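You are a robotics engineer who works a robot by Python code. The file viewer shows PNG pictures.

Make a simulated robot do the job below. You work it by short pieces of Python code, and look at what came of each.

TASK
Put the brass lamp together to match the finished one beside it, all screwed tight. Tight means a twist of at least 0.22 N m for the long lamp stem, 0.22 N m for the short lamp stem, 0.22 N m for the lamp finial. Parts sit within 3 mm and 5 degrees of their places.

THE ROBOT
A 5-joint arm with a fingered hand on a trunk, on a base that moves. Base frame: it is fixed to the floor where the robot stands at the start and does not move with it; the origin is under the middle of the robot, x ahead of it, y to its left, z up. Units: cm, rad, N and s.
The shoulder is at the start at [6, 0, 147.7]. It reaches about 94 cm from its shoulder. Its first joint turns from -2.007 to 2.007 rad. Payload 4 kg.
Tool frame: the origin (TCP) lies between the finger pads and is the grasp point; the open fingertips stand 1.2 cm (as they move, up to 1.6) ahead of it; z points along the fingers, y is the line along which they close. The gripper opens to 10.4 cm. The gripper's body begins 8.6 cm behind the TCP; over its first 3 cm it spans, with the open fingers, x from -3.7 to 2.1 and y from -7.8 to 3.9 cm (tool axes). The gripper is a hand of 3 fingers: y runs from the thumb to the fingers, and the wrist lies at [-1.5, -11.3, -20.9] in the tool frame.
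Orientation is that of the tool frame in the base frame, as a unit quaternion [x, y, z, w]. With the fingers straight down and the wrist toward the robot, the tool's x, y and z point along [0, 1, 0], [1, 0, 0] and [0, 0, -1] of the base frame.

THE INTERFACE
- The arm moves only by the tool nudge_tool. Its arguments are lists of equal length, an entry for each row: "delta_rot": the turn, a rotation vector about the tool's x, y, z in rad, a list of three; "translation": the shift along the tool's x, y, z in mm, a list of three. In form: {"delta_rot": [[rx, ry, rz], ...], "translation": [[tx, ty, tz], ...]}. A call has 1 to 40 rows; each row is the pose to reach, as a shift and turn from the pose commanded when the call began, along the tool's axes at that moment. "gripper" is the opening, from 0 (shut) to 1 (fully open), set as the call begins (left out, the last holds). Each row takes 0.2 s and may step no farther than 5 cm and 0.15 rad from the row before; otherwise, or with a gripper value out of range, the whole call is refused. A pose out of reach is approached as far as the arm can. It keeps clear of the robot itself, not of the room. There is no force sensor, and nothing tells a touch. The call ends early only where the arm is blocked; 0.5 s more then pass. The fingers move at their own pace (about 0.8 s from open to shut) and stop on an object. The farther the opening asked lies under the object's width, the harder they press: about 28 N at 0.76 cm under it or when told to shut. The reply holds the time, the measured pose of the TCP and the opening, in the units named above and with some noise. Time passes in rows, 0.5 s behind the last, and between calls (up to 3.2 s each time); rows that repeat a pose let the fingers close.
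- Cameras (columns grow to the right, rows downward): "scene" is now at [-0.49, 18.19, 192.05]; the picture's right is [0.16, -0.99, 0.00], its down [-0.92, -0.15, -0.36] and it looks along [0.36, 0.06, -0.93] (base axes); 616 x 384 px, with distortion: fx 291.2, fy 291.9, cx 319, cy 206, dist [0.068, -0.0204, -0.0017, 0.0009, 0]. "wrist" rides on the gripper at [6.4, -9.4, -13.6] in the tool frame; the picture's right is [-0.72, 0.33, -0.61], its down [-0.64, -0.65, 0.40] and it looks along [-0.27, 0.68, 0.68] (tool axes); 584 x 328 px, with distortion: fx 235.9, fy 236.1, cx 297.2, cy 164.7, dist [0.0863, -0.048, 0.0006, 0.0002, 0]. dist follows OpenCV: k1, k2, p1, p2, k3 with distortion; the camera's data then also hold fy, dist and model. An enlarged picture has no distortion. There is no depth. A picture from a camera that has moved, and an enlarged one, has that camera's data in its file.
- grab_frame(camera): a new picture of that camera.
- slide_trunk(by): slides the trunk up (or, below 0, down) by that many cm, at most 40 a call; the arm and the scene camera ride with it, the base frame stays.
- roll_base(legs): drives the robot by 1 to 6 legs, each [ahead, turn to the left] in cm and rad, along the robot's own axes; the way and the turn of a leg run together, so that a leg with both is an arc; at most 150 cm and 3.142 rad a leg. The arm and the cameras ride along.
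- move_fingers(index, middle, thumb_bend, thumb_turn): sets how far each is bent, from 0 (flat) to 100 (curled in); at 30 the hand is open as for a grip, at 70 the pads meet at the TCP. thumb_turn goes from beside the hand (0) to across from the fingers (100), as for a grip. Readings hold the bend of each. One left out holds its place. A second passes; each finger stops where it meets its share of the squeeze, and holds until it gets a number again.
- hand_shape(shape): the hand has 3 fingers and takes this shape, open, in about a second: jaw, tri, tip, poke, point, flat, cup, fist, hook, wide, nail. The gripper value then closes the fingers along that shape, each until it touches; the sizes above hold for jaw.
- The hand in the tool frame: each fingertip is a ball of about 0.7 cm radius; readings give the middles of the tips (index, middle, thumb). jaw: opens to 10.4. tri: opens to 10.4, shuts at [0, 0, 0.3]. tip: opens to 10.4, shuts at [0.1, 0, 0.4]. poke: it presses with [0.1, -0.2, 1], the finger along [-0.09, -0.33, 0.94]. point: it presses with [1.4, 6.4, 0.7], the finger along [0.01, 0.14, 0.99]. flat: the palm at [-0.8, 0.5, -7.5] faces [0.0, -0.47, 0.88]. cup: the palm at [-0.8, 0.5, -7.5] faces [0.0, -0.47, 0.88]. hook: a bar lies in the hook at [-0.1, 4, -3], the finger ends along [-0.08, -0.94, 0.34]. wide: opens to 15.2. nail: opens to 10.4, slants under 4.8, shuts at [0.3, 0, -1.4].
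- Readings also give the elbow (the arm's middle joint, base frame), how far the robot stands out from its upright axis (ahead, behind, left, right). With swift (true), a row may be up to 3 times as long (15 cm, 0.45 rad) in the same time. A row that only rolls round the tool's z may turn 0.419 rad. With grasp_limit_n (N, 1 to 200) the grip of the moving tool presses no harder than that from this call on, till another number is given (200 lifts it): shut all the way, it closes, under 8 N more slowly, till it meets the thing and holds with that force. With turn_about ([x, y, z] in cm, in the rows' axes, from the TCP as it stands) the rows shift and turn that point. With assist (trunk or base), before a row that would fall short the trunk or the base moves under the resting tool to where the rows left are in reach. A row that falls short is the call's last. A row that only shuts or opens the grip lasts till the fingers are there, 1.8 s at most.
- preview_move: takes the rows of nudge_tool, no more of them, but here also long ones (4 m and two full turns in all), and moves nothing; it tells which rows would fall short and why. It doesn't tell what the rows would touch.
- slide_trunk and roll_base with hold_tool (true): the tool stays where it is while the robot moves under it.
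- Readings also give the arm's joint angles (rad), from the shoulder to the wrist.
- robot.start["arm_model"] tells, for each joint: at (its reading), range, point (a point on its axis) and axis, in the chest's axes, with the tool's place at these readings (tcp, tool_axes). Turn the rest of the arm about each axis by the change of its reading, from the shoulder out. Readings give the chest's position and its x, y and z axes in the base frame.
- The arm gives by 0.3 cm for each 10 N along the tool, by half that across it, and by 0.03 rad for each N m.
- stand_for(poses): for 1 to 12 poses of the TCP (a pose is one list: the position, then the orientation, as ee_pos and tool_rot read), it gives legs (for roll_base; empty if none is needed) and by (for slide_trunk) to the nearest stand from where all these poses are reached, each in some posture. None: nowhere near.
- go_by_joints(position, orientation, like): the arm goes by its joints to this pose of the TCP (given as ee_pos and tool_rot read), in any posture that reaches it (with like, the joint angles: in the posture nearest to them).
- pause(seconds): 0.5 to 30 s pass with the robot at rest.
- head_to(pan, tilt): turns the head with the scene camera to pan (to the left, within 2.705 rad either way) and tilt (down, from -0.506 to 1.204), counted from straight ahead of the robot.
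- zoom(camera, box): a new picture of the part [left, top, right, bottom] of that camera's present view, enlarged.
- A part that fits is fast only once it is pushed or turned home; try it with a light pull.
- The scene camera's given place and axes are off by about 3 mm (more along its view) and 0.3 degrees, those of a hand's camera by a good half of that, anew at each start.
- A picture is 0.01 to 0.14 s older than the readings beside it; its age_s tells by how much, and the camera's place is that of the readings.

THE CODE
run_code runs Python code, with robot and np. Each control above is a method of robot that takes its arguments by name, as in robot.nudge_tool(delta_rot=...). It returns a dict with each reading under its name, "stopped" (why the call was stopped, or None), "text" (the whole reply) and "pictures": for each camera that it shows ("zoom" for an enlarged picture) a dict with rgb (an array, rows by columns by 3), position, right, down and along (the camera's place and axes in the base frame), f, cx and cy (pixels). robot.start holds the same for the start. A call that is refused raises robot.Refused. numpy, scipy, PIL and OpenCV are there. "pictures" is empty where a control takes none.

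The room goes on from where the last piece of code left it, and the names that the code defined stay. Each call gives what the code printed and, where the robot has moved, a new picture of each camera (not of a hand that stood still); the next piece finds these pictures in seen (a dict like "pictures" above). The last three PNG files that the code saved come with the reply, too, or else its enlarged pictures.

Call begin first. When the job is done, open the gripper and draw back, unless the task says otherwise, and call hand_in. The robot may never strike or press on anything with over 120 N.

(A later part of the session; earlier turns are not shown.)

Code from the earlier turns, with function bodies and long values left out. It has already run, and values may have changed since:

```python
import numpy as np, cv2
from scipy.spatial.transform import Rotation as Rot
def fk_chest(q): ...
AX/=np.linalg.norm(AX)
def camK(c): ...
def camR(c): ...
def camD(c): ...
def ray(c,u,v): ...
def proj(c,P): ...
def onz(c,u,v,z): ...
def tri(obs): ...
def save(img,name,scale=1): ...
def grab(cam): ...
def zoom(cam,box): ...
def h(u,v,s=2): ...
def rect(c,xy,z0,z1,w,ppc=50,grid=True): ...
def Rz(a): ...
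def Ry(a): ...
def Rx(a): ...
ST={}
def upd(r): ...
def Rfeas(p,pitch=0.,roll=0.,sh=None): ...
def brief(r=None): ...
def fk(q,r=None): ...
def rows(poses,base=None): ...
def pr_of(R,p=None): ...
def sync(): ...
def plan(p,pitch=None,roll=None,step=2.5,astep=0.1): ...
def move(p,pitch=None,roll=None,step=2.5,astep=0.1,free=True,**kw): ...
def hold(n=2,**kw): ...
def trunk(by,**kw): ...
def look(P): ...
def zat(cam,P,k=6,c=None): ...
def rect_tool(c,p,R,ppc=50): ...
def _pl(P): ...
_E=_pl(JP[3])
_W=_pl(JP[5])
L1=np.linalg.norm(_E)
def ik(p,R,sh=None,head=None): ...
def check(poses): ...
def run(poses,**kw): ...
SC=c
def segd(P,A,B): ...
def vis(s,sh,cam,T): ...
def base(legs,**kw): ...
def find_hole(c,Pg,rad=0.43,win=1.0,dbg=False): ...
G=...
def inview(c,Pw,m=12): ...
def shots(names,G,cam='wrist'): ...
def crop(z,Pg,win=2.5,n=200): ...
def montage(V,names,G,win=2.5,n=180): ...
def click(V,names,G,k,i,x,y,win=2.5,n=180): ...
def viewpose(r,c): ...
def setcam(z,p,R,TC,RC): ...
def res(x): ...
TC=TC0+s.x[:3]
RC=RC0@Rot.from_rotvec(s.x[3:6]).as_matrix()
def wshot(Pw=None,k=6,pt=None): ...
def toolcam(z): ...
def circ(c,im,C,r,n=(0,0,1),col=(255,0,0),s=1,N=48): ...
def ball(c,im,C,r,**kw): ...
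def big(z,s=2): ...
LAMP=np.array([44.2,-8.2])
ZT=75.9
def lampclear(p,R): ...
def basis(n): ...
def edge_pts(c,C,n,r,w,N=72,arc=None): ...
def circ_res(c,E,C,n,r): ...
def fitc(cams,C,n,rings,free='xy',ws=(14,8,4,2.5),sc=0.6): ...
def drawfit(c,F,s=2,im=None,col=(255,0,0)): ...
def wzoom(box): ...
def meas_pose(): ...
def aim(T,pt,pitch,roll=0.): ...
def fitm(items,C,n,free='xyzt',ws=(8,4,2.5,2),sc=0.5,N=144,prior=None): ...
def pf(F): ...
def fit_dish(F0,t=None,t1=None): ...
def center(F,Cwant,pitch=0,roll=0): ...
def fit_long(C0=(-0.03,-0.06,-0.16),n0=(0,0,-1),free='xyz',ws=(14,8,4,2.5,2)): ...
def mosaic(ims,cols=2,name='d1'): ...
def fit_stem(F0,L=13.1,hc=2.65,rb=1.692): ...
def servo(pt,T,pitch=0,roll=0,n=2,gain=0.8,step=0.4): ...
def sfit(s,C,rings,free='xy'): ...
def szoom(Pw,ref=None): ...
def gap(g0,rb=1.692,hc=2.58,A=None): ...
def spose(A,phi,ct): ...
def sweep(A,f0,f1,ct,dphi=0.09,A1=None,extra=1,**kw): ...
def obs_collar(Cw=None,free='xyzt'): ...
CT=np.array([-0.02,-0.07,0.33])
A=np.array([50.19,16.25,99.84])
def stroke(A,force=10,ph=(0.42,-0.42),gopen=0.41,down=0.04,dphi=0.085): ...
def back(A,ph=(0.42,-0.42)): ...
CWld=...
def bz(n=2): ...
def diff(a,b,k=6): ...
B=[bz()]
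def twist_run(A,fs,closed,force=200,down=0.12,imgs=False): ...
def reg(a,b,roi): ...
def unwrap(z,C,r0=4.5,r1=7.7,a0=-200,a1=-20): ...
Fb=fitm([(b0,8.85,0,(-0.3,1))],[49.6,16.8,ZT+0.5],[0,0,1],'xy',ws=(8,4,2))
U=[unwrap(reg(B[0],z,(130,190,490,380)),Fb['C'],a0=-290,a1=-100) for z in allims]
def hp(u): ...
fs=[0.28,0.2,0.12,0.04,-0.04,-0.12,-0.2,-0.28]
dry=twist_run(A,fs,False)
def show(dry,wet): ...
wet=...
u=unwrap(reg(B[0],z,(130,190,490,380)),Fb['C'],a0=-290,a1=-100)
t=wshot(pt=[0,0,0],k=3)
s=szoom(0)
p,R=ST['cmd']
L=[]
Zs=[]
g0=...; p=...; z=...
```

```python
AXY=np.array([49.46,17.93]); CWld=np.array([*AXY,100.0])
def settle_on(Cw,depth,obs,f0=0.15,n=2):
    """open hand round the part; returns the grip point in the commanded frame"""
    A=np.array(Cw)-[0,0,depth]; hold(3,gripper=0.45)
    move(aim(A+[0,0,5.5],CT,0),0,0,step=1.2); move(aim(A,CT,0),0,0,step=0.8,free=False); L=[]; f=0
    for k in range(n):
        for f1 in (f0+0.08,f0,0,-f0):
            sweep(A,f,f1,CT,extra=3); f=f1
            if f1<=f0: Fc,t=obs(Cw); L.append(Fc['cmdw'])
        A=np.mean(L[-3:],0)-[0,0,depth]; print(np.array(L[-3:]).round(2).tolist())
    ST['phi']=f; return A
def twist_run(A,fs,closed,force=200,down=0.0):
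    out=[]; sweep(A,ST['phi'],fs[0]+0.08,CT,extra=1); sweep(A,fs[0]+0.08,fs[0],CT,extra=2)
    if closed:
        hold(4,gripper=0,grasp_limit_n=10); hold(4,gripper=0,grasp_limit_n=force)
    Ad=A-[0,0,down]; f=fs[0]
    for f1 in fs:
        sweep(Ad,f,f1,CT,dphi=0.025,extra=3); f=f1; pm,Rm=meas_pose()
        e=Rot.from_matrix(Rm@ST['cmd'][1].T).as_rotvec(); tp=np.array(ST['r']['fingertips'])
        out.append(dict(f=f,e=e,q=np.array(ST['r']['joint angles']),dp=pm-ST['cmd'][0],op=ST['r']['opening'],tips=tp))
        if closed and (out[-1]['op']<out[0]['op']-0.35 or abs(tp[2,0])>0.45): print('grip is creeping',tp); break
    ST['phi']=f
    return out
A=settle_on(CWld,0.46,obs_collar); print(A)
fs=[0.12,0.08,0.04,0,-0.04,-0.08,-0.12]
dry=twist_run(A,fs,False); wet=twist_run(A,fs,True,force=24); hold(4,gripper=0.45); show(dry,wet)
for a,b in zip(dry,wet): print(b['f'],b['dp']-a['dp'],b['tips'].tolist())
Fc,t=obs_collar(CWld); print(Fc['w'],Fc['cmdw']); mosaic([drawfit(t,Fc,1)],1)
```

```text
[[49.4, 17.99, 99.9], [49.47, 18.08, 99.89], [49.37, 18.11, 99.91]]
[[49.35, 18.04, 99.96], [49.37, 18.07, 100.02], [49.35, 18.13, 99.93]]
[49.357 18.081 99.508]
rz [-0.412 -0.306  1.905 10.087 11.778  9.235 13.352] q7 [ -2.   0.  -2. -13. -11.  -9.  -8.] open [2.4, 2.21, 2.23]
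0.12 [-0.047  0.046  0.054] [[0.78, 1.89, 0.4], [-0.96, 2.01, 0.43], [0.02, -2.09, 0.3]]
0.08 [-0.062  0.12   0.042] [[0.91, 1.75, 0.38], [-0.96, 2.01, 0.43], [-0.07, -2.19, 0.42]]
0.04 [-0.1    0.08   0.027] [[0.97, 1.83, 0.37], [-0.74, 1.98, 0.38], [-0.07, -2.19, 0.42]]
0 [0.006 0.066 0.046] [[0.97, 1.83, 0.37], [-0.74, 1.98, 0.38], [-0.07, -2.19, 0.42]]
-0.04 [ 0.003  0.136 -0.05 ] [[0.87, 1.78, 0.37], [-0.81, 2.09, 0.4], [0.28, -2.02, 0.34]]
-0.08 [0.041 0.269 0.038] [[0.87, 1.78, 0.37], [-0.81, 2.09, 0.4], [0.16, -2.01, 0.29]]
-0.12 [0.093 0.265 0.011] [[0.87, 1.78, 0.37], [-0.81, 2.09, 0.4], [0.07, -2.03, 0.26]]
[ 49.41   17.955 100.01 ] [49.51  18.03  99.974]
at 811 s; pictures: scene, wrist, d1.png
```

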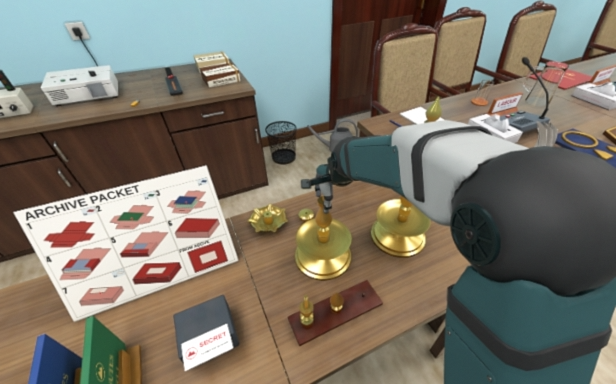

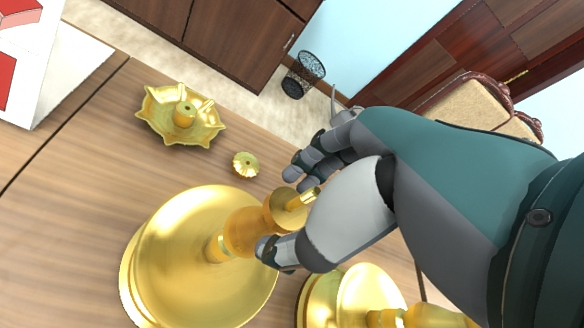

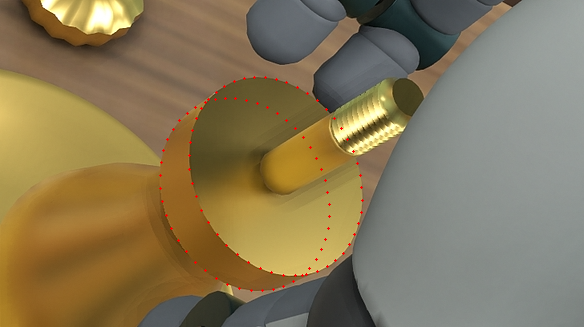

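```python
hold(3,gripper=0.6); p,R=ST['cmd']; run([(p+[0,0,d],R) for d in (1,2,3,4,5,6,7,7)]); move([47,19,109],0,0)
PROF_FIN=[(8.9,0.5),(8.3,9.4),(2.5,17),(2.7,25),(1.7,31),(4,35),(7.2,37.2),(1.8,44),(0.3,47.6)]
PROF_MY=[(8.9,0.5),(8.3,9.4),(1.7,13),(2.4,17),(1.7,23.2),(1.7,24.1),(0.4,27.5)]
def cloud(xy,prof): return np.array([[xy[0]+r*np.cos(a),xy[1]+r*np.sin(a),z+ZT] for r,z in prof for a in np.linspace(0,6.28,24)])
def clear(p,R,pts,sh=None,hd=None):
    s=ik(p,R,sh,hd)
    if s is None or not s['ok']: return None
    sh=ST['sh'] if sh is None else sh; W=s['W']
    segs=[(sh,s['E'],7.5,7.5),(s['E'],W,6.5,4.3),(W,W+13*R@AX,4.3,4.3),(W+6*R@AX,p+R@TC,1.5,1.5),(p+R@TC,p+R@TC+0.01,2.3,2.3),(p+R@[0,-4,-9],p+R@[0,-4.5,0],2,1.2),(p+R@[0,4,-8],p+R@[0,6,-2],2.5,2)]
    out=[]
    for A_,B_,ra,rb in segs:
        t=np.clip((pts-A_)@(B_-A_)/((B_-A_)@(B_-A_)),0,1); out.append((np.linalg.norm(pts-A_-t[:,None]*(B_-A_),axis=1)-(ra+(rb-ra)*t)).min())
    return np.array(out)
CF=cloud(LAMP,PROF_FIN); CM=cloud(AXY,PROF_MY)
print('legs',onz(SC,424,323,0),onz(SC,445,292,0))
res_=[]
for cx in (0,4,8):
  for cy in (-10,-6,-2,2):
    for zs in (125,135,147):
        hd=0.3; sh=np.array([cx+6*np.cos(hd),cy+6*np.sin(hd),zs]); m=[]
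        for pz in (77.3,82,90,100,107):
            p=np.array([67.06,14.5,pz]); R=Rfeas(p,0,0,sh); a=clear(p,R,CF,sh,hd); b=clear(p,R,CM,sh,hd)
            m.append((-9,-9) if a is None else (a.min(),b.min()))
        m=np.min(m,0); res_.append((round(min(m),1),cx,cy,zs,m.round(1).tolist()))
for r in sorted(res_)[::-1][:12]: print(r)
save(np.zeros((8,8,3)),'n')
```

```text
legs [ 19.838 -29.529   0.   ] [ 42.62  -40.054   0.   ]
(np.float64(2.8), 8, 2, 147, [6.7, 2.8])
(np.float64(2.8), 8, 2, 135, [7.7, 2.8])
(np.float64(2.8), 8, 2, 125, [7.5, 2.8])
(np.float64(2.7), 4, 2, 135, [6.7, 2.7])
(np.float64(2.7), 4, 2, 125, [6.6, 2.7])
(np.float64(2.6), 0, -2, 135, [4.4, 2.6])
(np.float64(2.6), 0, -2, 125, [4.5, 2.6])
(np.float64(2.5), 4, -2, 147, [3.9, 2.5])
(np.float64(2.5), 4, -2, 135, [5.4, 2.5])
(np.float64(2.5), 4, -2, 125, [5.3, 2.5])
(np.float64(2.4), 8, -2, 147, [5.2, 2.4])
(np.float64(2.4), 8, -2, 135, [6.5, 2.4])
at 815 s; pictures: scene, wrist, n.png
```

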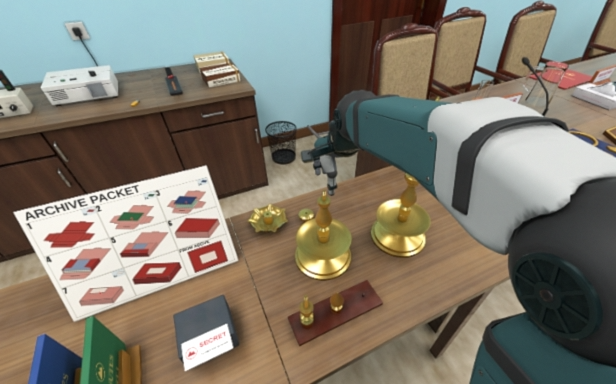

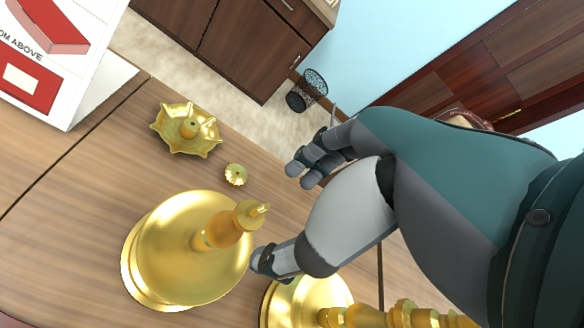

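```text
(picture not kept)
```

```python
trunk(26); brief(); move([46,22,133],0,0); brief()
base([[-14,0]])
def drive_to(x,y):
    r=ST['r']; cx,cy=r['chest position'][:2]; hd=r['robot x, y, heading'][2]; a=np.arctan2(y-cy,x-cx); d=np.hypot(x-cx,y-cy)
    return base([[0,float((a-hd+np.pi)%(2*np.pi)-np.pi)],[float(d),0]])
drive_to(-16,-5)
drive_to(3,1); brief()
look([55,16,85])
```

```text
t 819.0 p [46.77, 19.0, 134.8] q [-0.297, 0.077, 0.0, 1.829, 0.0, 0.593, 0.002] open 5.99 tips [[0.87, 3.83, 0.33], [-0.85, 3.81, 0.5], [-0.01, -3.95, 0.35]] chest [-9.52, 32.92, 130.42]
t 819.8 p [46.06, 21.92, 133.11] q [-0.351, 0.045, 0.0, 1.918, 0.0, 0.525, -0.003] open 5.99 tips [[0.87, 3.83, 0.33], [-0.85, 3.81, 0.5], [-0.01, -3.95, 0.35]] chest [-9.56, 32.92, 130.42]
[-21.24, 39.8, -0.535] [-21.05, 39.93, 130.32] None
[-16.99, -5.12, -1.477] [-16.68, -5.15, 130.37] None
[2.82, 2.41, 0.362] [2.44, 2.27, 130.35] None
t 833.5 p [45.69, 39.0, 133.14] q [-0.353, 0.049, 0.0, 1.913, 0.0, 0.532, -0.002] open 5.99 tips [[0.87, 3.83, 0.33], [-0.85, 3.81, 0.5], [-0.01, -3.95, 0.35]] chest [2.44, 2.27, 130.35]
at 835 s; pictures: scene, wrist
```

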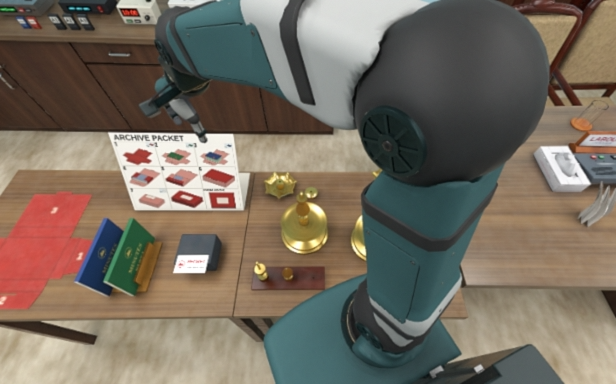

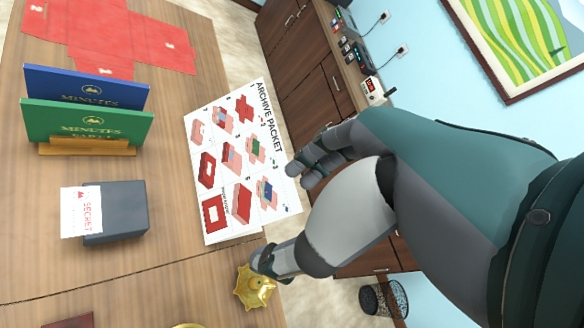

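```python
def chk(p,pitch=0,roll=0,CMx=None):
    p=np.array(p,float); R=Rfeas(p,pitch,roll); a=clear(p,R,CF); b=clear(p,R,CM if CMx is None else CMx); print(p,'fin',None if a is None else a.min().round(1),'mine',None if b is None else b.round(1))
for p in ([60,22,118],[67,14.5,108],[68,12.5,100],[68,12.5,90],[68,12.5,82],[67.06,14.5,81],[67.06,14.5,77.3]): chk(p)
hold(3,gripper=0.7)
move([58,24,120],0,0); move([60,18,111],-0.4,0); upd(robot.pause(seconds=0.5))
z=wshot(CWld,k=5); F=fitm([(z,1.692,0)],CWld,[0,0,1],'xy',ws=(20,10,4,2)); pf(F); i1=drawfit(z,F,1)
move([67,13.5,106],0,0); move([68,12.5,92],0,0,step=1.5); upd(robot.pause(seconds=0.5))
z=wshot(G['bead']); Fb_=fitm([(z,0.44,0)],G['bead'],[0,0,1],'xy',ws=(16,8,4,2)); pf(Fb_)
s=zat('scene',[56,14,95],3)
mosaic([i1,drawfit(z,Fb_,1),s])
```

```text
[ 60.  22. 118.] fin 23.2 mine [43.5 31.2 21.9 27.7 26.9 14.7 21.7]
[ 67.   14.5 108. ] fin 16.9 mine [42.4 22.7 16.9 18.1 17.3 12.9 22.1]
[ 68.   12.5 100. ] fin 12.5 mine [39.5 16.2 13.5 11.5 10.7 12.4 20.4]
[68.  12.5 90. ] fin 8.6 mine [33.4  8.7  8.5  6.   5.2  7.3 16. ]
[68.  12.5 82. ] fin 6.5 mine [26.4  5.5  5.5  5.   4.2  5.8 13. ]
[67.06 14.5  81.  ] fin 7.4 mine [25.5  3.5  3.5  3.7  2.9  4.1 11.6]
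[67.06 14.5  77.3 ] fin 6.6 mine [22.1  2.5  3.1  3.7  2.9  3.8 11.1]
C [ 49.496  17.88  100.   ] n [0. 0. 1.] inl [123]
C [66.993 14.582 78.15 ] n [0. 0. 1.] inl [130]
at 845 s; pictures: scene, wrist, d1.png
```

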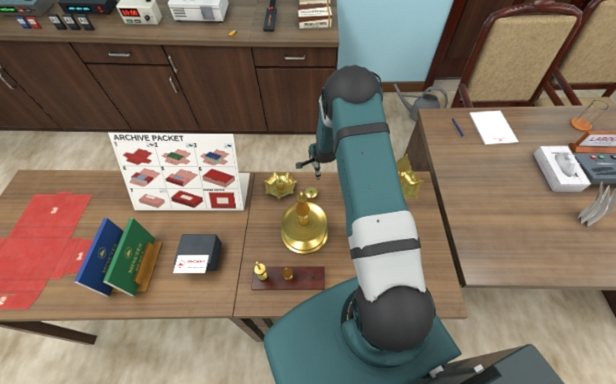

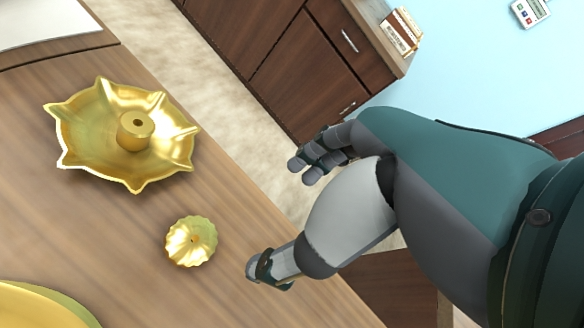

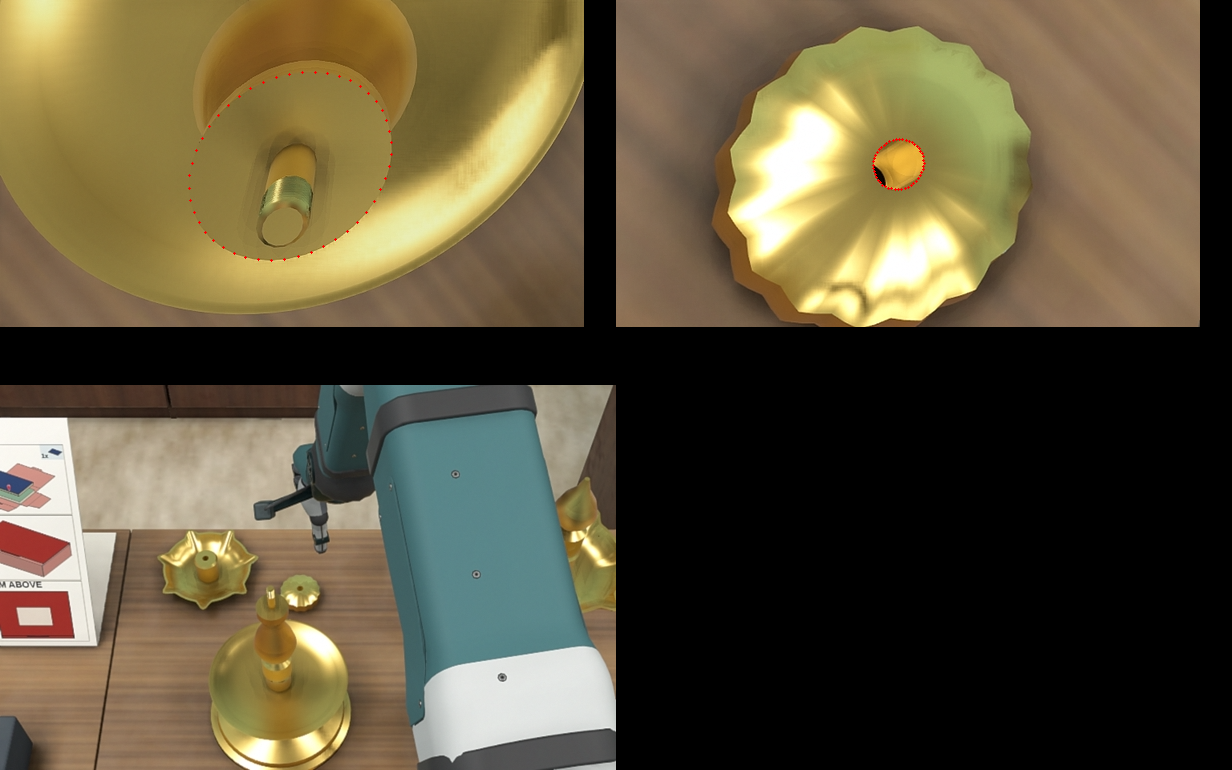

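```python
G['bead']=np.array([67.02,14.55,78.13])
move([68,12.5,83],0,0,step=1.2); move([67.05,14.55,81],0,0,step=0.8,free=False); upd(robot.pause(seconds=0.5))
z=wshot(G['bead']); Fb_=fitm([(z,0.44,0)],G['bead'],[0,0,1],'xy',ws=(12,8,4,2)); pf(Fb_); print(z['pose'][1].T@(Fb_['C']-z['pose'][0]))
s=zat('scene',[55,15,95],5)
mosaic([drawfit(z,Fb_,1),s])
```

```text
C [67.04  14.517 78.13 ] n [0. 0. 1.] inl [144]
[0.12  0.048 2.891]
at 849 s; pictures: scene, wrist, d1.png
```

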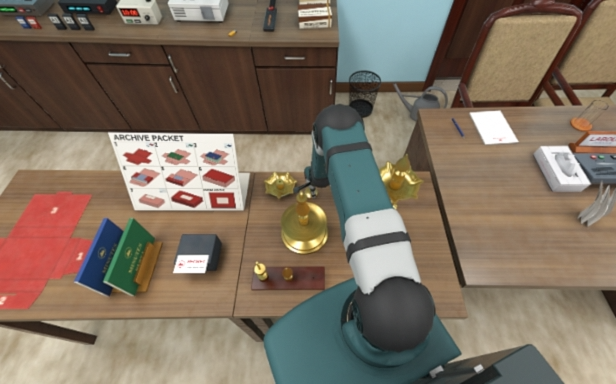

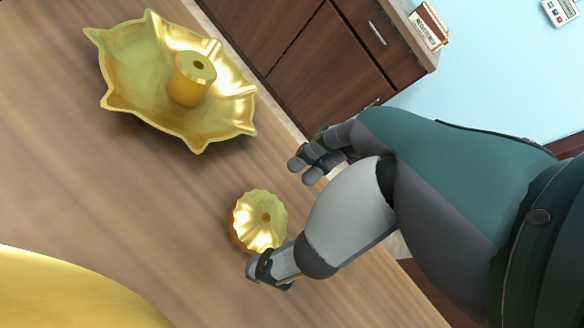

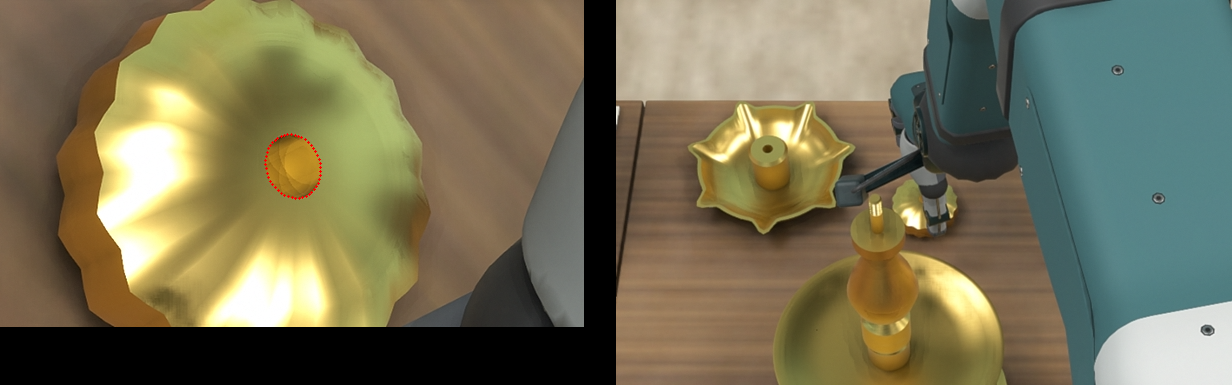

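```python
p=aim(G['bead']-[0,0,1.1],CT,0); move(p+ST['cmd'][1]@[0.1,0,0],0,0,step=0.6,free=False); upd(robot.pause(seconds=0.5))
def hole_in_tool(Cw,rings=((0.44,0),)):
    pm,Rm=meas_pose(); t=toolcam(wshot(Cw,k=4)); w=setcam(t,pm,Rm,TC,RC)
    F=fitm([(w,)+g for g in rings],Cw,[0,0,1],'xy',ws=(10,6,3,2)); return dict(C=Rm.T@(F['C']-pm),n=Rm.T@[0,0,1.],inl=F['inl'],rings=F['rings']),t
F,t=hole_in_tool(G['bead']); pf(F)
center(F,[-0.02,-0.07,-0.75]); F,t=hole_in_tool(G['bead']); pf(F); brief()
Fr=fitc(t,F['C']-0.55*F['n'],F['n'],[(2.62,0)],'zr',ws=(8,6,5),sc=3); print(Fr)
im0=drawfit(t,Fr,1,drawfit(t,F,1))
hold(8,gripper=0,grasp_limit_n=6); hold(4,gripper=0,grasp_limit_n=15); brief()
F,t=hole_in_tool(G['bead']); pf(F); FB0=F; TB0=t
mosaic([im0,drawfit(t,F,1)])
```

```text
C [-0.033  0.052 -0.643] n [ 0.001  0.003 -1.   ] inl [144]
C [-0.051 -0.162 -0.79 ] n [ 0.003  0.001 -1.   ] inl [144]
t 852.5 p [67.3, 14.65, 77.41] q [0.216, 1.447, 0.0, 1.382, 0.0, -0.333, 0.005] open 7.1 tips [[0.95, 4.36, 0.46], [-0.86, 4.26, 0.34], [-0.04, -4.45, 0.32]] chest [2.36, 2.27, 130.43]
{'C': array([-0.053, -0.163, -0.297]), 'n': array([ 0.003,  0.001, -1.   ]), 'r': array([2.616]), 'inl': 0.2653061224489796, 'N': 49, 'rings': [(np.float64(2.616066571321703), 0)]}
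t 856.0 p [67.3, 14.64, 77.38] q [0.216, 1.447, 0.0, 1.381, 0.0, -0.333, 0.005] open 4.52 tips [[0.91, 2.91, 0.4], [-0.98, 2.9, 0.33], [0.01, -3.19, 0.31]] chest [2.37, 2.26, 130.43]
C [-0.022 -0.069 -0.801] n [ 0.003  0.    -1.   ] inl [144]
at 856 s; pictures: scene, wrist, d1.png
```

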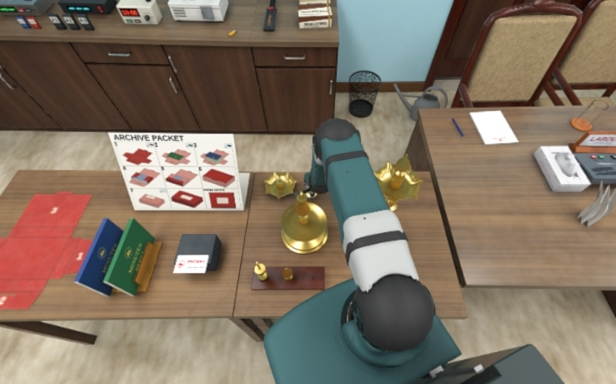

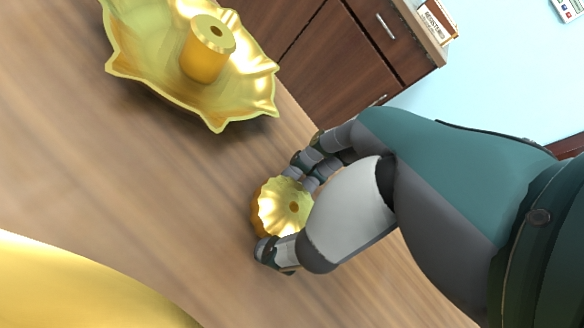

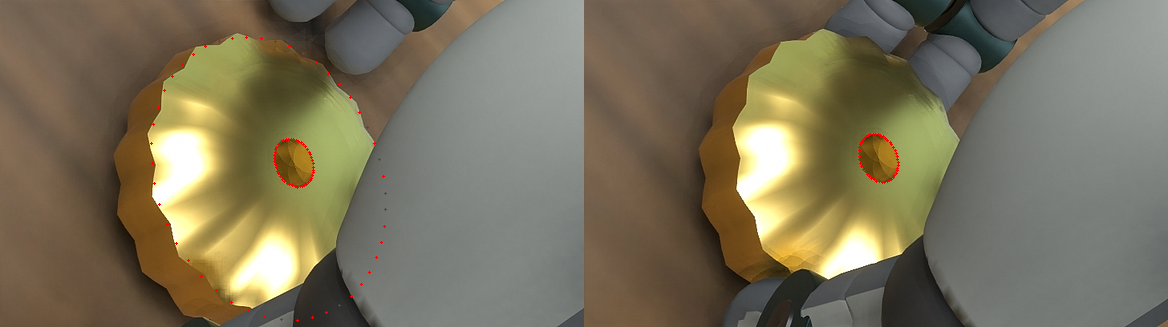

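```python
for p in ([58,17,108],[49.5,17.9,107],[49.5,17.9,101.5]): chk(p)
move(ST['cmd'][0]+[0,0,1.5],0,0,step=0.5,free=False); move([68,12.5,83],0,0,step=0.8,free=False); move([68,12.5,97],0,0,step=1.5,free=False); move([65,14,108],0,0,step=1.5,free=False)
move([49.48,17.9,107],0,0,step=1.5,free=False); upd(robot.pause(seconds=1)); brief()
t=toolcam(wshot(pt=FB0['C'],k=4)); F=fitm([(t,0.44,0)],FB0['C'],FB0['n'],'xy'); pf(F)
z=wshot(pt=[0,0,5],k=2.5); s=zat('scene',[49.5,17.9,103],6)
def edges(c): return cv2.Canny(cv2.GaussianBlur(c['rgb'],(0,0),1),30,70)
def rewarp(a,b):
    """picture a in b's pixel grid (same camera centre)"""
    M=camK(b)@camR(b)@camR(a).T@np.linalg.inv(camK(a)); return dict(b,rgb=cv2.warpPerspective(np.ascontiguousarray(a['rgb']),M,b['rgb'].shape[1::-1]))
im=t['rgb'].copy(); im[edges(rewarp(TB0,t))>0]=(255,0,0)
mosaic([im,z,s])
```

```text
[ 58.  17. 108.] fin 14.5 mine [43.4 21.7 11.9 17.2 16.4  5.  13.5]
[ 49.5  17.9 107. ] fin 12.9 mine [43.5 22.6 10.2 18.9 18.3  4.2  5.9]
[ 49.5  17.9 101.5] fin 11.6 mine [43.  17.7  5.  14.1 13.9  2.   3.2]
t 867.2 p [49.52, 17.98, 107.14] q [0.082, 0.403, 0.0, 2.393, 0.0, -0.3, 0.002] open 4.43 tips [[0.91, 2.91, 0.4], [-0.92, 2.81, 0.37], [0.11, -3.21, 0.3]] chest [2.37, 2.27, 130.43]
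C [ 0.071 -0.103 -0.801] n [ 0.003  0.    -1.   ] inl [138]
at 867 s; pictures: scene, wrist, d1.png
```

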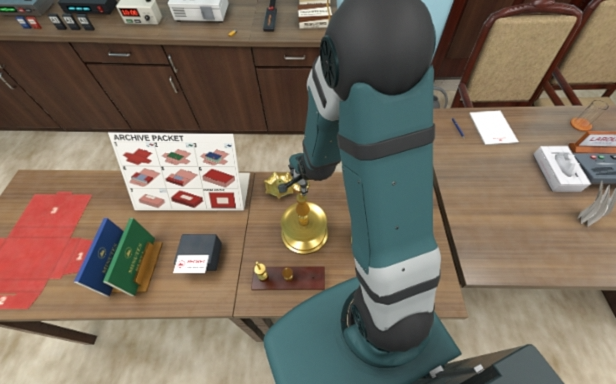

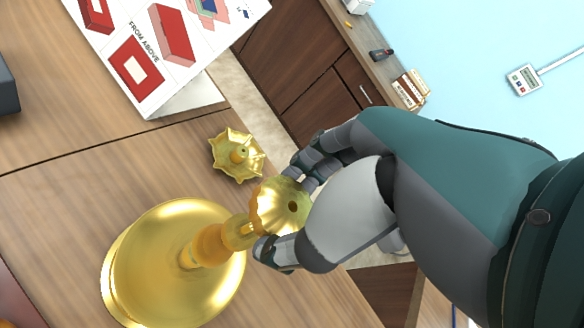

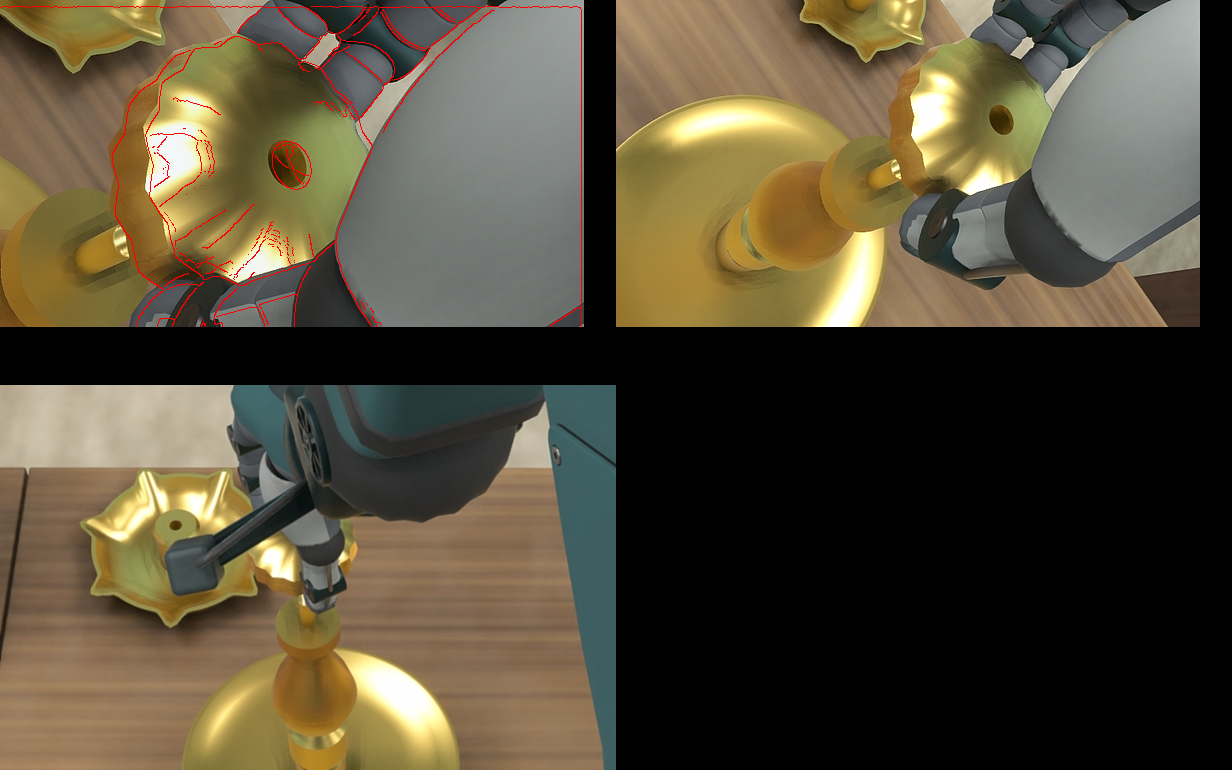

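```python
bt=np.array([0.03,-0.06,1.47]); CWld=np.array([49.48,17.9,100.0])
def rel_axis(Cw,r=1.692,hs=3.42,k=4,low=True):
    """stud tip in the tool frame, from the collar's edges"""
    pm,Rm=meas_pose(); nv=Rm.T@[0,0,1.]; C0=Rm.T@(Cw-pm); t=toolcam(wshot(pt=(C0+[0,0,0])/2+[0,0,C0[2]*0.2],k=k)); w=setcam(t,pm,Rm,TC,RC)
    F=fitm([(w,r,0,(-0.3,1))]+([(w,r,-0.98,(0.3,1))] if low else []),Cw,[0,0,1],'xy',ws=(8,4,2)); return Rm.T@(F['C']+[0,0,hs]-pm),F,w,t,pm,Rm
for dz in (0.9,0.4,0.3):
    tip,Fw,w,t,pm,Rm=rel_axis(CWld); e=Rm@(tip-bt)+[0,0,dz]; print('tip-hole',Rm@(tip-bt),Fw['C'],Fw['inl'])
    move(ST['cmd'][0]+e,0,0,step=0.4,free=False); upd(robot.pause(seconds=0.5))
tip,Fw,w,t,pm,Rm=rel_axis(CWld); print('tip-hole',Rm@(tip-bt),Fw['C'],Fw['inl']); e=Rm@(tip-bt); p=ST['cmd'][0]+[e[0]*0.7,e[1]*0.7,e[2]]
Fh0=fitm([(t,0.44,0)],F['C'],F['n'],'xy'); pf(Fh0); im0=drawfit(w,Fw,1)
for dz in (0.0,0.25,0.5,0.8,1.2):
    move(p-[0,0,dz],0,0,step=0.25,free=False); upd(robot.pause(seconds=0.5)); tip,Fw,w,t,pm,Rm=rel_axis(CWld); Fh=fitm([(t,0.44,0)],Fh0['C'],Fh0['n'],'xy')
    print(dz,'tip-hole',Rm@(tip-bt),Fw['inl'],'hole',Fh['C'],'meas-cmd',pm-ST['cmd'][0])
    if np.linalg.norm(Fh['C']-Fh0['C'])>0.16: print('touch'); break
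mosaic([im0,drawfit(w,Fw,1)])
```

```text
tip-hole [-0.046  0.017 -2.176] [ 49.412  17.949 100.   ] [68, 57]
tip-hole [ 0.11 -0.01 -0.88] [ 49.439  17.944 100.   ] [49, 57]
tip-hole [-0.036 -0.009 -0.36 ] [ 49.39   17.848 100.   ] [24, 56]
tip-hole [-0.041  0.096 -0.287] [ 49.398  17.92  100.   ] [37, 57]
C [ 0.037 -0.095 -0.801] n [ 0.003  0.    -1.   ] inl [138]
0.0 tip-hole [ 0.054 -0.066 -0.004] [23, 56] hole [ 0.036 -0.094 -0.801] meas-cmd [-0.052  0.003 -0.003]
0.25 tip-hole [ 0.056 -0.067  0.114] [20, 55] hole [ 0.04  -0.087 -0.801] meas-cmd [-0.056  0.001  0.129]
0.5 tip-hole [0.01  0.039 0.442] [24, 56] hole [ 0.023 -0.076 -0.801] meas-cmd [ 0.004 -0.154  0.05 ]
0.8 tip-hole [-0.021  0.051  0.777] [19, 56] hole [ 0.025 -0.085 -0.801] meas-cmd [-0.007 -0.16   0.016]
1.2 tip-hole [0.028 0.035 1.165] [15, 51] hole [ 0.077 -0.057 -0.801] meas-cmd [-0.067 -0.086  0.028]
at 877 s; pictures: scene, wrist, d1.png
```

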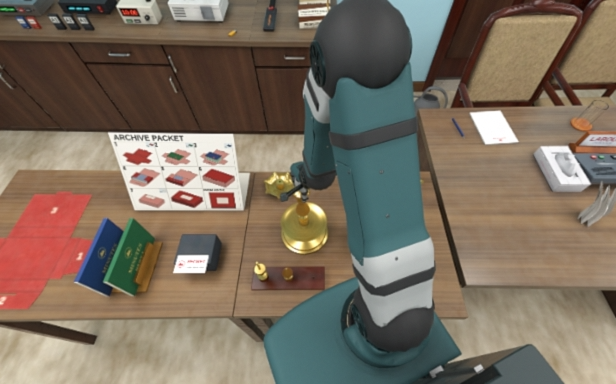

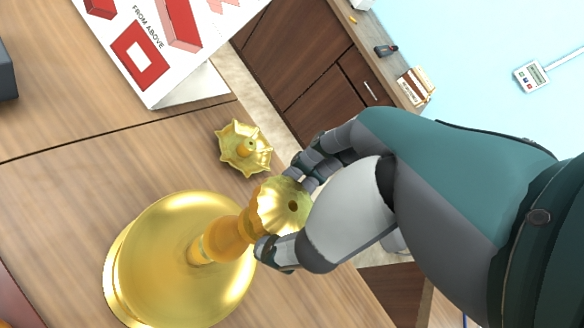

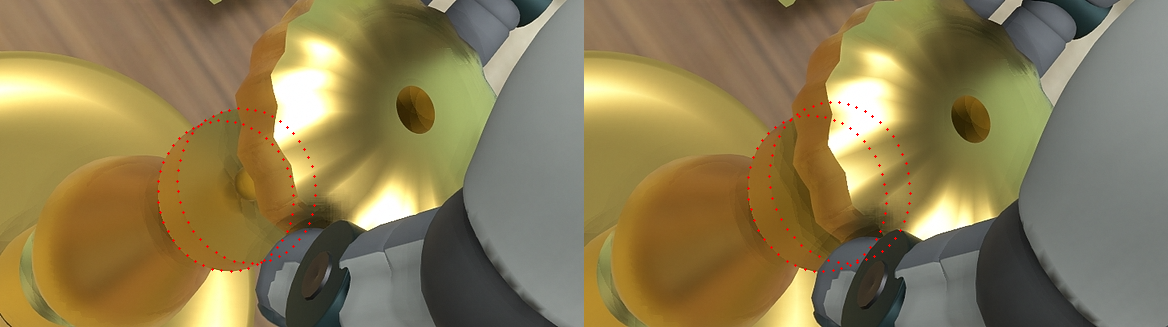

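```python
for dz in (2.0,2.8,3.2,3.45):
    move(p+[0.03,0.03,-dz],0,0,step=0.3,free=False); upd(robot.pause(seconds=0.5)); pm,Rm=meas_pose(); t=toolcam(wshot(pt=FB0['C'],k=4))
    print(dz,'bottom z',(pm+Rm@bt).round(2),'meas-cmd',pm-ST['cmd'][0])
hold(6,gripper=0.72); pp=ST['cmd'][0]; move(pp+[0,0,6],0,0,step=1,free=False); upd(robot.pause(seconds=0.5))
z=wshot([49.45,17.9,102.2],k=5); F3=fitm([(z,0.27,0)],[49.45,17.92,103.42],[0,0,1],'xy',ws=(6,4,2)); pf(F3); F4=fitm([(z,0.44,0,(0,1))],[49.45,17.92,102.2],[0,0,1],'z',ws=(6,4,2)); pf(F4)
mosaic([t,drawfit(z,F3,1)])
```

```text
2.0 bottom z [ 49.45  18.   101.53] meas-cmd [ 0.004 -0.01   0.102]
2.8 bottom z [ 49.38  17.89 100.65] meas-cmd [-0.062 -0.121  0.026]
3.2 bottom z [ 49.4   17.92 100.28] meas-cmd [-0.043 -0.085  0.048]
3.45 bottom z [49.43 17.97 99.98] meas-cmd [-0.008 -0.035  0.   ]
C [ 49.425  17.854 103.42 ] n [0. 0. 1.] inl [59]
C [ 49.45   17.92  102.247] n [0. 0. 1.] inl [46]
at 887 s; pictures: scene, wrist, d1.png
```

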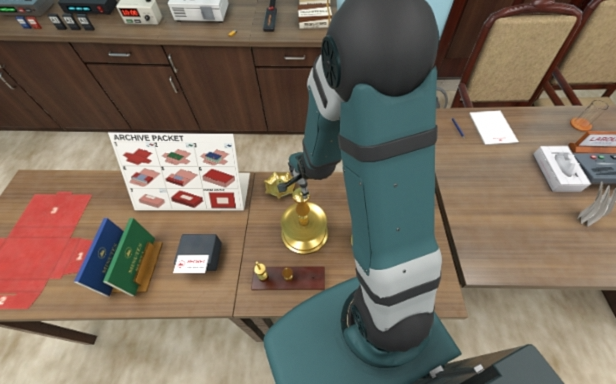

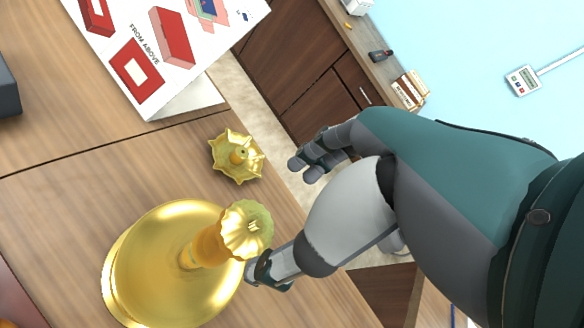

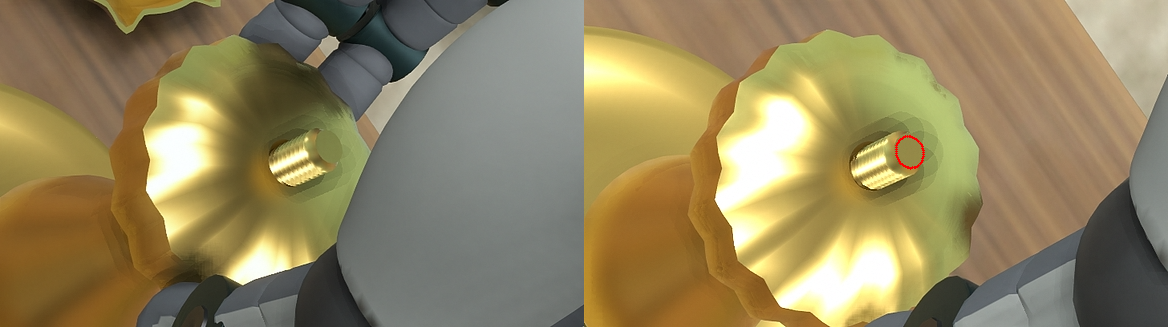

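```python
AXY=np.array([49.44,17.91])
move([50,19,120],0,0); move([52,26,133],0,0); brief()
base([[-19,0]]); drive_to(-24.7,45.2)
r=ST['r']; cx,cy=r['chest position'][:2]; print(np.arctan2(38-cy,-11.5-cx))
drive_to(-11.5,38); brief()
```

```text
t 889.9 p [52.09, 25.98, 133.04] q [-0.065, -0.003, 0.0, 1.974, 0.0, 0.524, -0.002] open 7.63 tips [[0.96, 4.5, 0.46], [-0.92, 4.58, 0.28], [0.02, -4.6, 0.21]] chest [2.35, 2.28, 130.43]
[-14.81, -4.04, 0.359] [-14.84, -4.24, 130.3] None
[-25.4, 44.73, 1.778] [-25.52, 44.8, 130.35] None
-0.4515930838520631
[-11.32, 38.79, -0.382] [-11.27, 39.26, 130.32] None
t 904.7 p [41.52, 23.14, 133.2] q [-0.066, -0.003, 0.0, 1.976, 0.0, 0.524, 0.0] open 7.63 tips [[0.96, 4.5, 0.46], [-0.92, 4.58, 0.28], [0.02, -4.6, 0.21]] chest [-11.27, 39.26, 130.32]
at 905 s; pictures: scene, wrist
```

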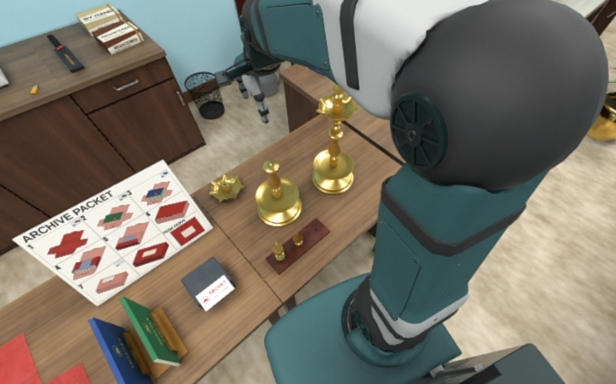

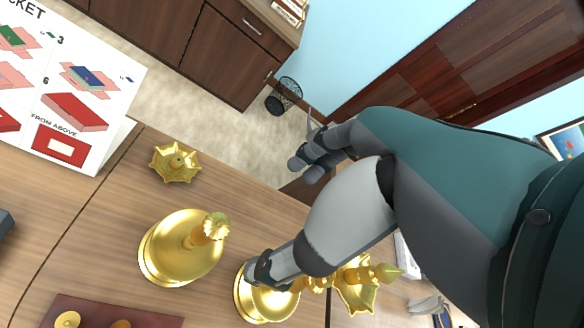

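```python
move([42,30,118],0,0); trunk(-12); move([38,31,101],0,0); trunk(-12,hold_tool=True); hold(3,gripper=0.5); brief()
G['short']=np.array([32.44,32.7,85.73]); G['fin']=np.array([31.94,24.22,85.8]); L=[];L2=[]; Zs=[]
for p,pi,ro in (([35,31,97],-0.45,0),([33,30,96],-0.1,0),([36,35,97],-0.5,0.9),([32.5,32.7,93],0,0)):
    move(p,pi,ro,step=1.5); upd(robot.pause(seconds=0.5)); z=wshot(G['short']+[0,0,1],k=4); pm,Rm=meas_pose(); z=setcam(z,pm,Rm,TC,RC)
    F=fitm([(z,1.692,0)],G['short'],[0,0,1],'xy',ws=(14,8,4,2)); F2=fitm([(z,1.692,0)],F['C'],[0,0,1],'xyz',ws=(4,2)); F3=fitm([(z,0.27,5.22)],F['C'],[0,0,1],'z',ws=(8,4,2))
    F4=fitm([(z,1.692,-0.9,(0.3,1))],F['C'],[0,0,1],'z',ws=(8,4,2))
    print(F['C'],F['inl'],F2['C'],'stud',F3['C'][2]-F['C'][2]+5.22,'collar h',F4['C'][2]-F['C'][2]-0.9,F4['inl']); L.append(F['C']); Zs.append(drawfit(z,F,1)); ZS=z
print(np.mean(L,0)); mosaic(Zs); look([46,20,100])
```

```text
t 913.7 p [37.91, 31.07, 100.94] q [-0.211, -0.058, 0.0, 2.278, 0.0, 0.272, 0.0] open 5.14 tips [[0.95, 3.32, 0.42], [-0.9, 3.38, 0.42], [-0.02, -3.39, 0.35]] chest [-11.08, 39.06, 106.36]
Traceback (most recent call last):
  File "code72", line 5, in <module>
    move(p,pi,ro,step=1.5); upd(robot.pause(seconds=0.5)); z=wshot(G['short']+[0,0,1],k=4); pm,Rm=meas_pose(); z=setcam(z,pm,Rm,TC,RC)
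    ~~~~^^^^^^^^^^^^^^^^^^
ValueError: The truth value of an empty array is ambiguous. Use `array.size > 0` to check that an array is not empty.
at 914 s; pictures: scene, wrist
```

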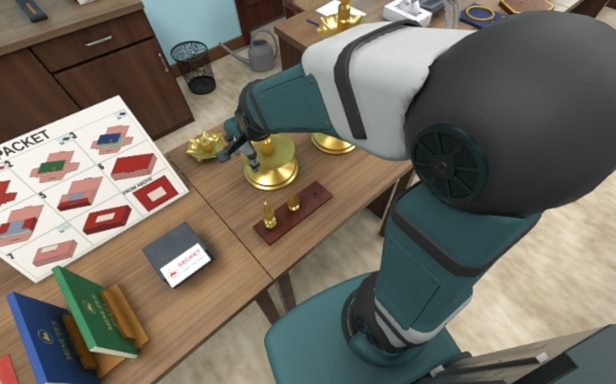

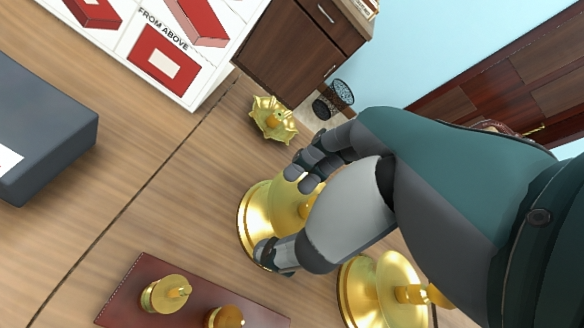

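```python
L2=np.linalg.norm(_W-_E); print(L1,L2); LL=[]; Zs=[]
for p,pi,ro in (([35,31,97],-0.45,0),([33,30,96],-0.1,0),([36,35,97],-0.5,0.9),([32.5,32.7,93],0,0)):
    move(p,pi,ro,step=1.5); upd(robot.pause(seconds=0.5)); z=wshot(G['short']+[0,0,1],k=4); pm,Rm=meas_pose(); z=setcam(z,pm,Rm,TC,RC)
    F=fitm([(z,1.692,0)],G['short'],[0,0,1],'xy',ws=(14,8,4,2)); F2=fitm([(z,1.692,0)],F['C'],[0,0,1],'xyz',ws=(4,2)); F3=fitm([(z,0.27,5.22)],F['C'],[0,0,1],'z',ws=(8,4,2))
    F4=fitm([(z,1.692,-0.9,(0.3,1))],F['C'],[0,0,1],'z',ws=(8,4,2))
    print(F['C'],F['inl'],F2['C'],'stud',F3['C'][2]-F['C'][2]+5.22,'collar h',F4['C'][2]-F['C'][2]-0.9,F4['inl']); LL.append(F['C']); Zs.append(drawfit(z,F,1)); ZS=z
print(np.mean(LL,0)); mosaic(Zs); look([46,20,100])
```

```text
34.140572527368576 35.65143653305848
[32.516 32.596 85.73 ] [144] [32.517 32.602 85.767] stud 5.298931212596586 collar h -0.8478092516456087 [45]
[32.559 32.606 85.73 ] [134] [32.554 32.61  85.752] stud 5.30267206538413 collar h -0.8866064254998719 [48]
[32.592 32.607 85.73 ] [129] [32.582 32.599 85.685] stud 5.561161512220239 collar h -0.8769519501695356 [44]
[32.495 32.565 85.73 ] [130] [32.488 32.572 85.75 ] stud 5.223772566092024 collar h -0.8570310966209661 [51]
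[32.54  32.593 85.73 ]
at 926 s; pictures: scene, wrist, d1.png
```

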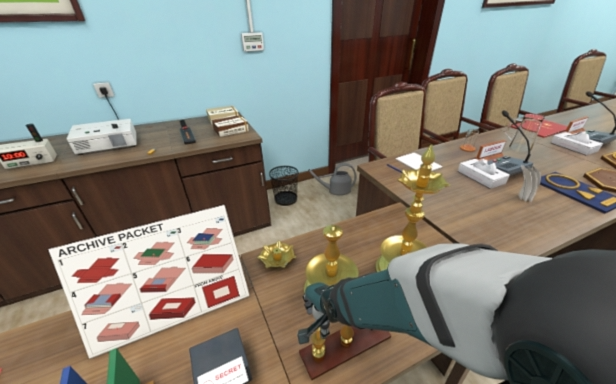

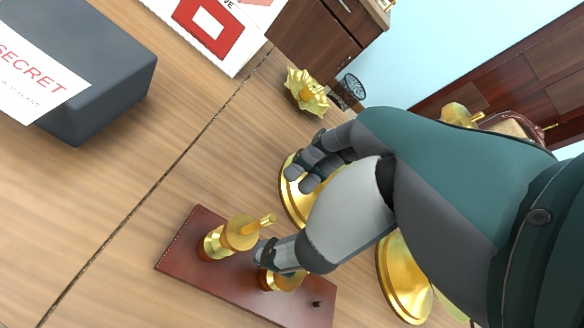

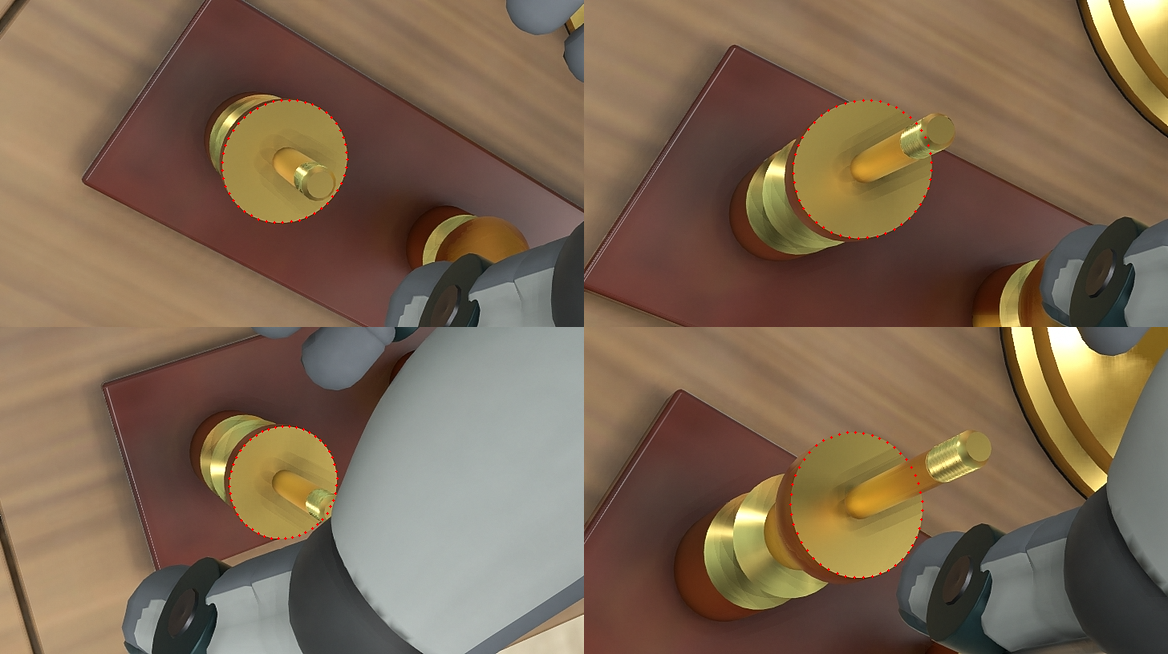

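```python
G['short']=np.array([32.54,32.59,85.75]); HC=0.86
move([33.5,32.5,100.5],0,0,step=1.5); trunk(-7.5); brief()
def obs_collar(Cw,hc=None):
    hc=HC if hc is None else hc
    pm,Rm=meas_pose(); nv=Rm.T@[0,0,1.]; C0=Rm.T@(Cw-pm)
    t=toolcam(wshot(pt=C0+[0,0,-0.3],k=4.5)); F=fitm([(t,1.692,0),(t,1.692,-hc,(0.3,1))],C0,nv,'xyz',ws=(12,8,4,2.5,2))
    F['w']=pm+Rm@F['C']; F['cmdw']=ST['cmd'][0]+ST['cmd'][1]@F['C']; return F,t
p=aim(G['short']-[0,0,0.42],CT,0); print(ik(p,Rfeas(p))['q'])
move(p+[0,0,6.8],0,0,step=1); move(p,0,0,step=0.8,free=False); upd(robot.pause(seconds=0.5))
CW=np.array([-0.02,-0.07,-0.1])
F,t=obs_collar(G['short']); pf(F)
if np.linalg.norm(F['C']-CW)>0.07: center(F,CW+(F['C']-CW)*0.3); F,t=obs_collar(G['short']); pf(F)
hold(5,gripper=0.38); hold(9,gripper=0,grasp_limit_n=6); F,t=obs_collar(G['short']); pf(F)
hold(5,gripper=0,grasp_limit_n=16); F,t=obs_collar(G['short']); pf(F); brief()
tb=toolcam(wshot(pt=F['C']-7.5*F['n'],k=5))
for r_,o in ((1.59,-8.6),(1.59,-6.0),(1.59,-3.8)):
    Fa=fitc(tb,F['C'],F['n'],[(r_,o,(0.2,1))],'zr',ws=(8,4,2)); print(o-(Fa['C'][2]-F['C'][2]),Fa['r'],Fa['inl'],Fa['N'])
mosaic([drawfit(t,F,1),drawfit(tb,dict(F,rings=[(1.59,-8.6),(1.59,-6.0),(1.59,-3.8)]),1)])
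```

```text
t 928.9 p [33.49, 32.56, 93.0] q [-0.234, -0.182, 0.0, 2.419, 0.0, 0.257, 0.005] open 5.17 tips [[0.95, 3.32, 0.42], [-0.9, 3.38, 0.42], [-0.02, -3.39, 0.35]] chest [-11.07, 39.06, 98.79]
[-0.232 -0.026  0.     2.529  0.    -0.007 -0.   ]
C [-0.031  0.02  -0.041] n [-0.005 -0.002 -1.   ] inl [132, 47]
C [-0.03  -0.024 -0.087] n [-0.005 -0.002 -1.   ] inl [132, 46]
C [-0.037 -0.037 -0.091] n [-0.006 -0.001 -1.   ] inl [87, 30]
C [-0.028 -0.048 -0.127] n [-0.006 -0.001 -1.   ] inl [76, 33]
t 939.0 p [32.51, 32.68, 85.65] q [-0.232, -0.028, 0.0, 2.532, 0.0, -0.009, -0.007] open 2.67 tips [[0.81, 1.91, 0.42], [-0.93, 2.05, 0.35], [0.06, -2.08, 0.32]] chest [-11.07, 39.07, 98.8]
-8.356830338572575 [1.592] 0.9310344827586207 29
-5.865566384917414 [1.589] 1.0 32
-3.7719868811562542 [1.59] 0.9655172413793104 29
at 939 s; pictures: scene, wrist, d1.png
```

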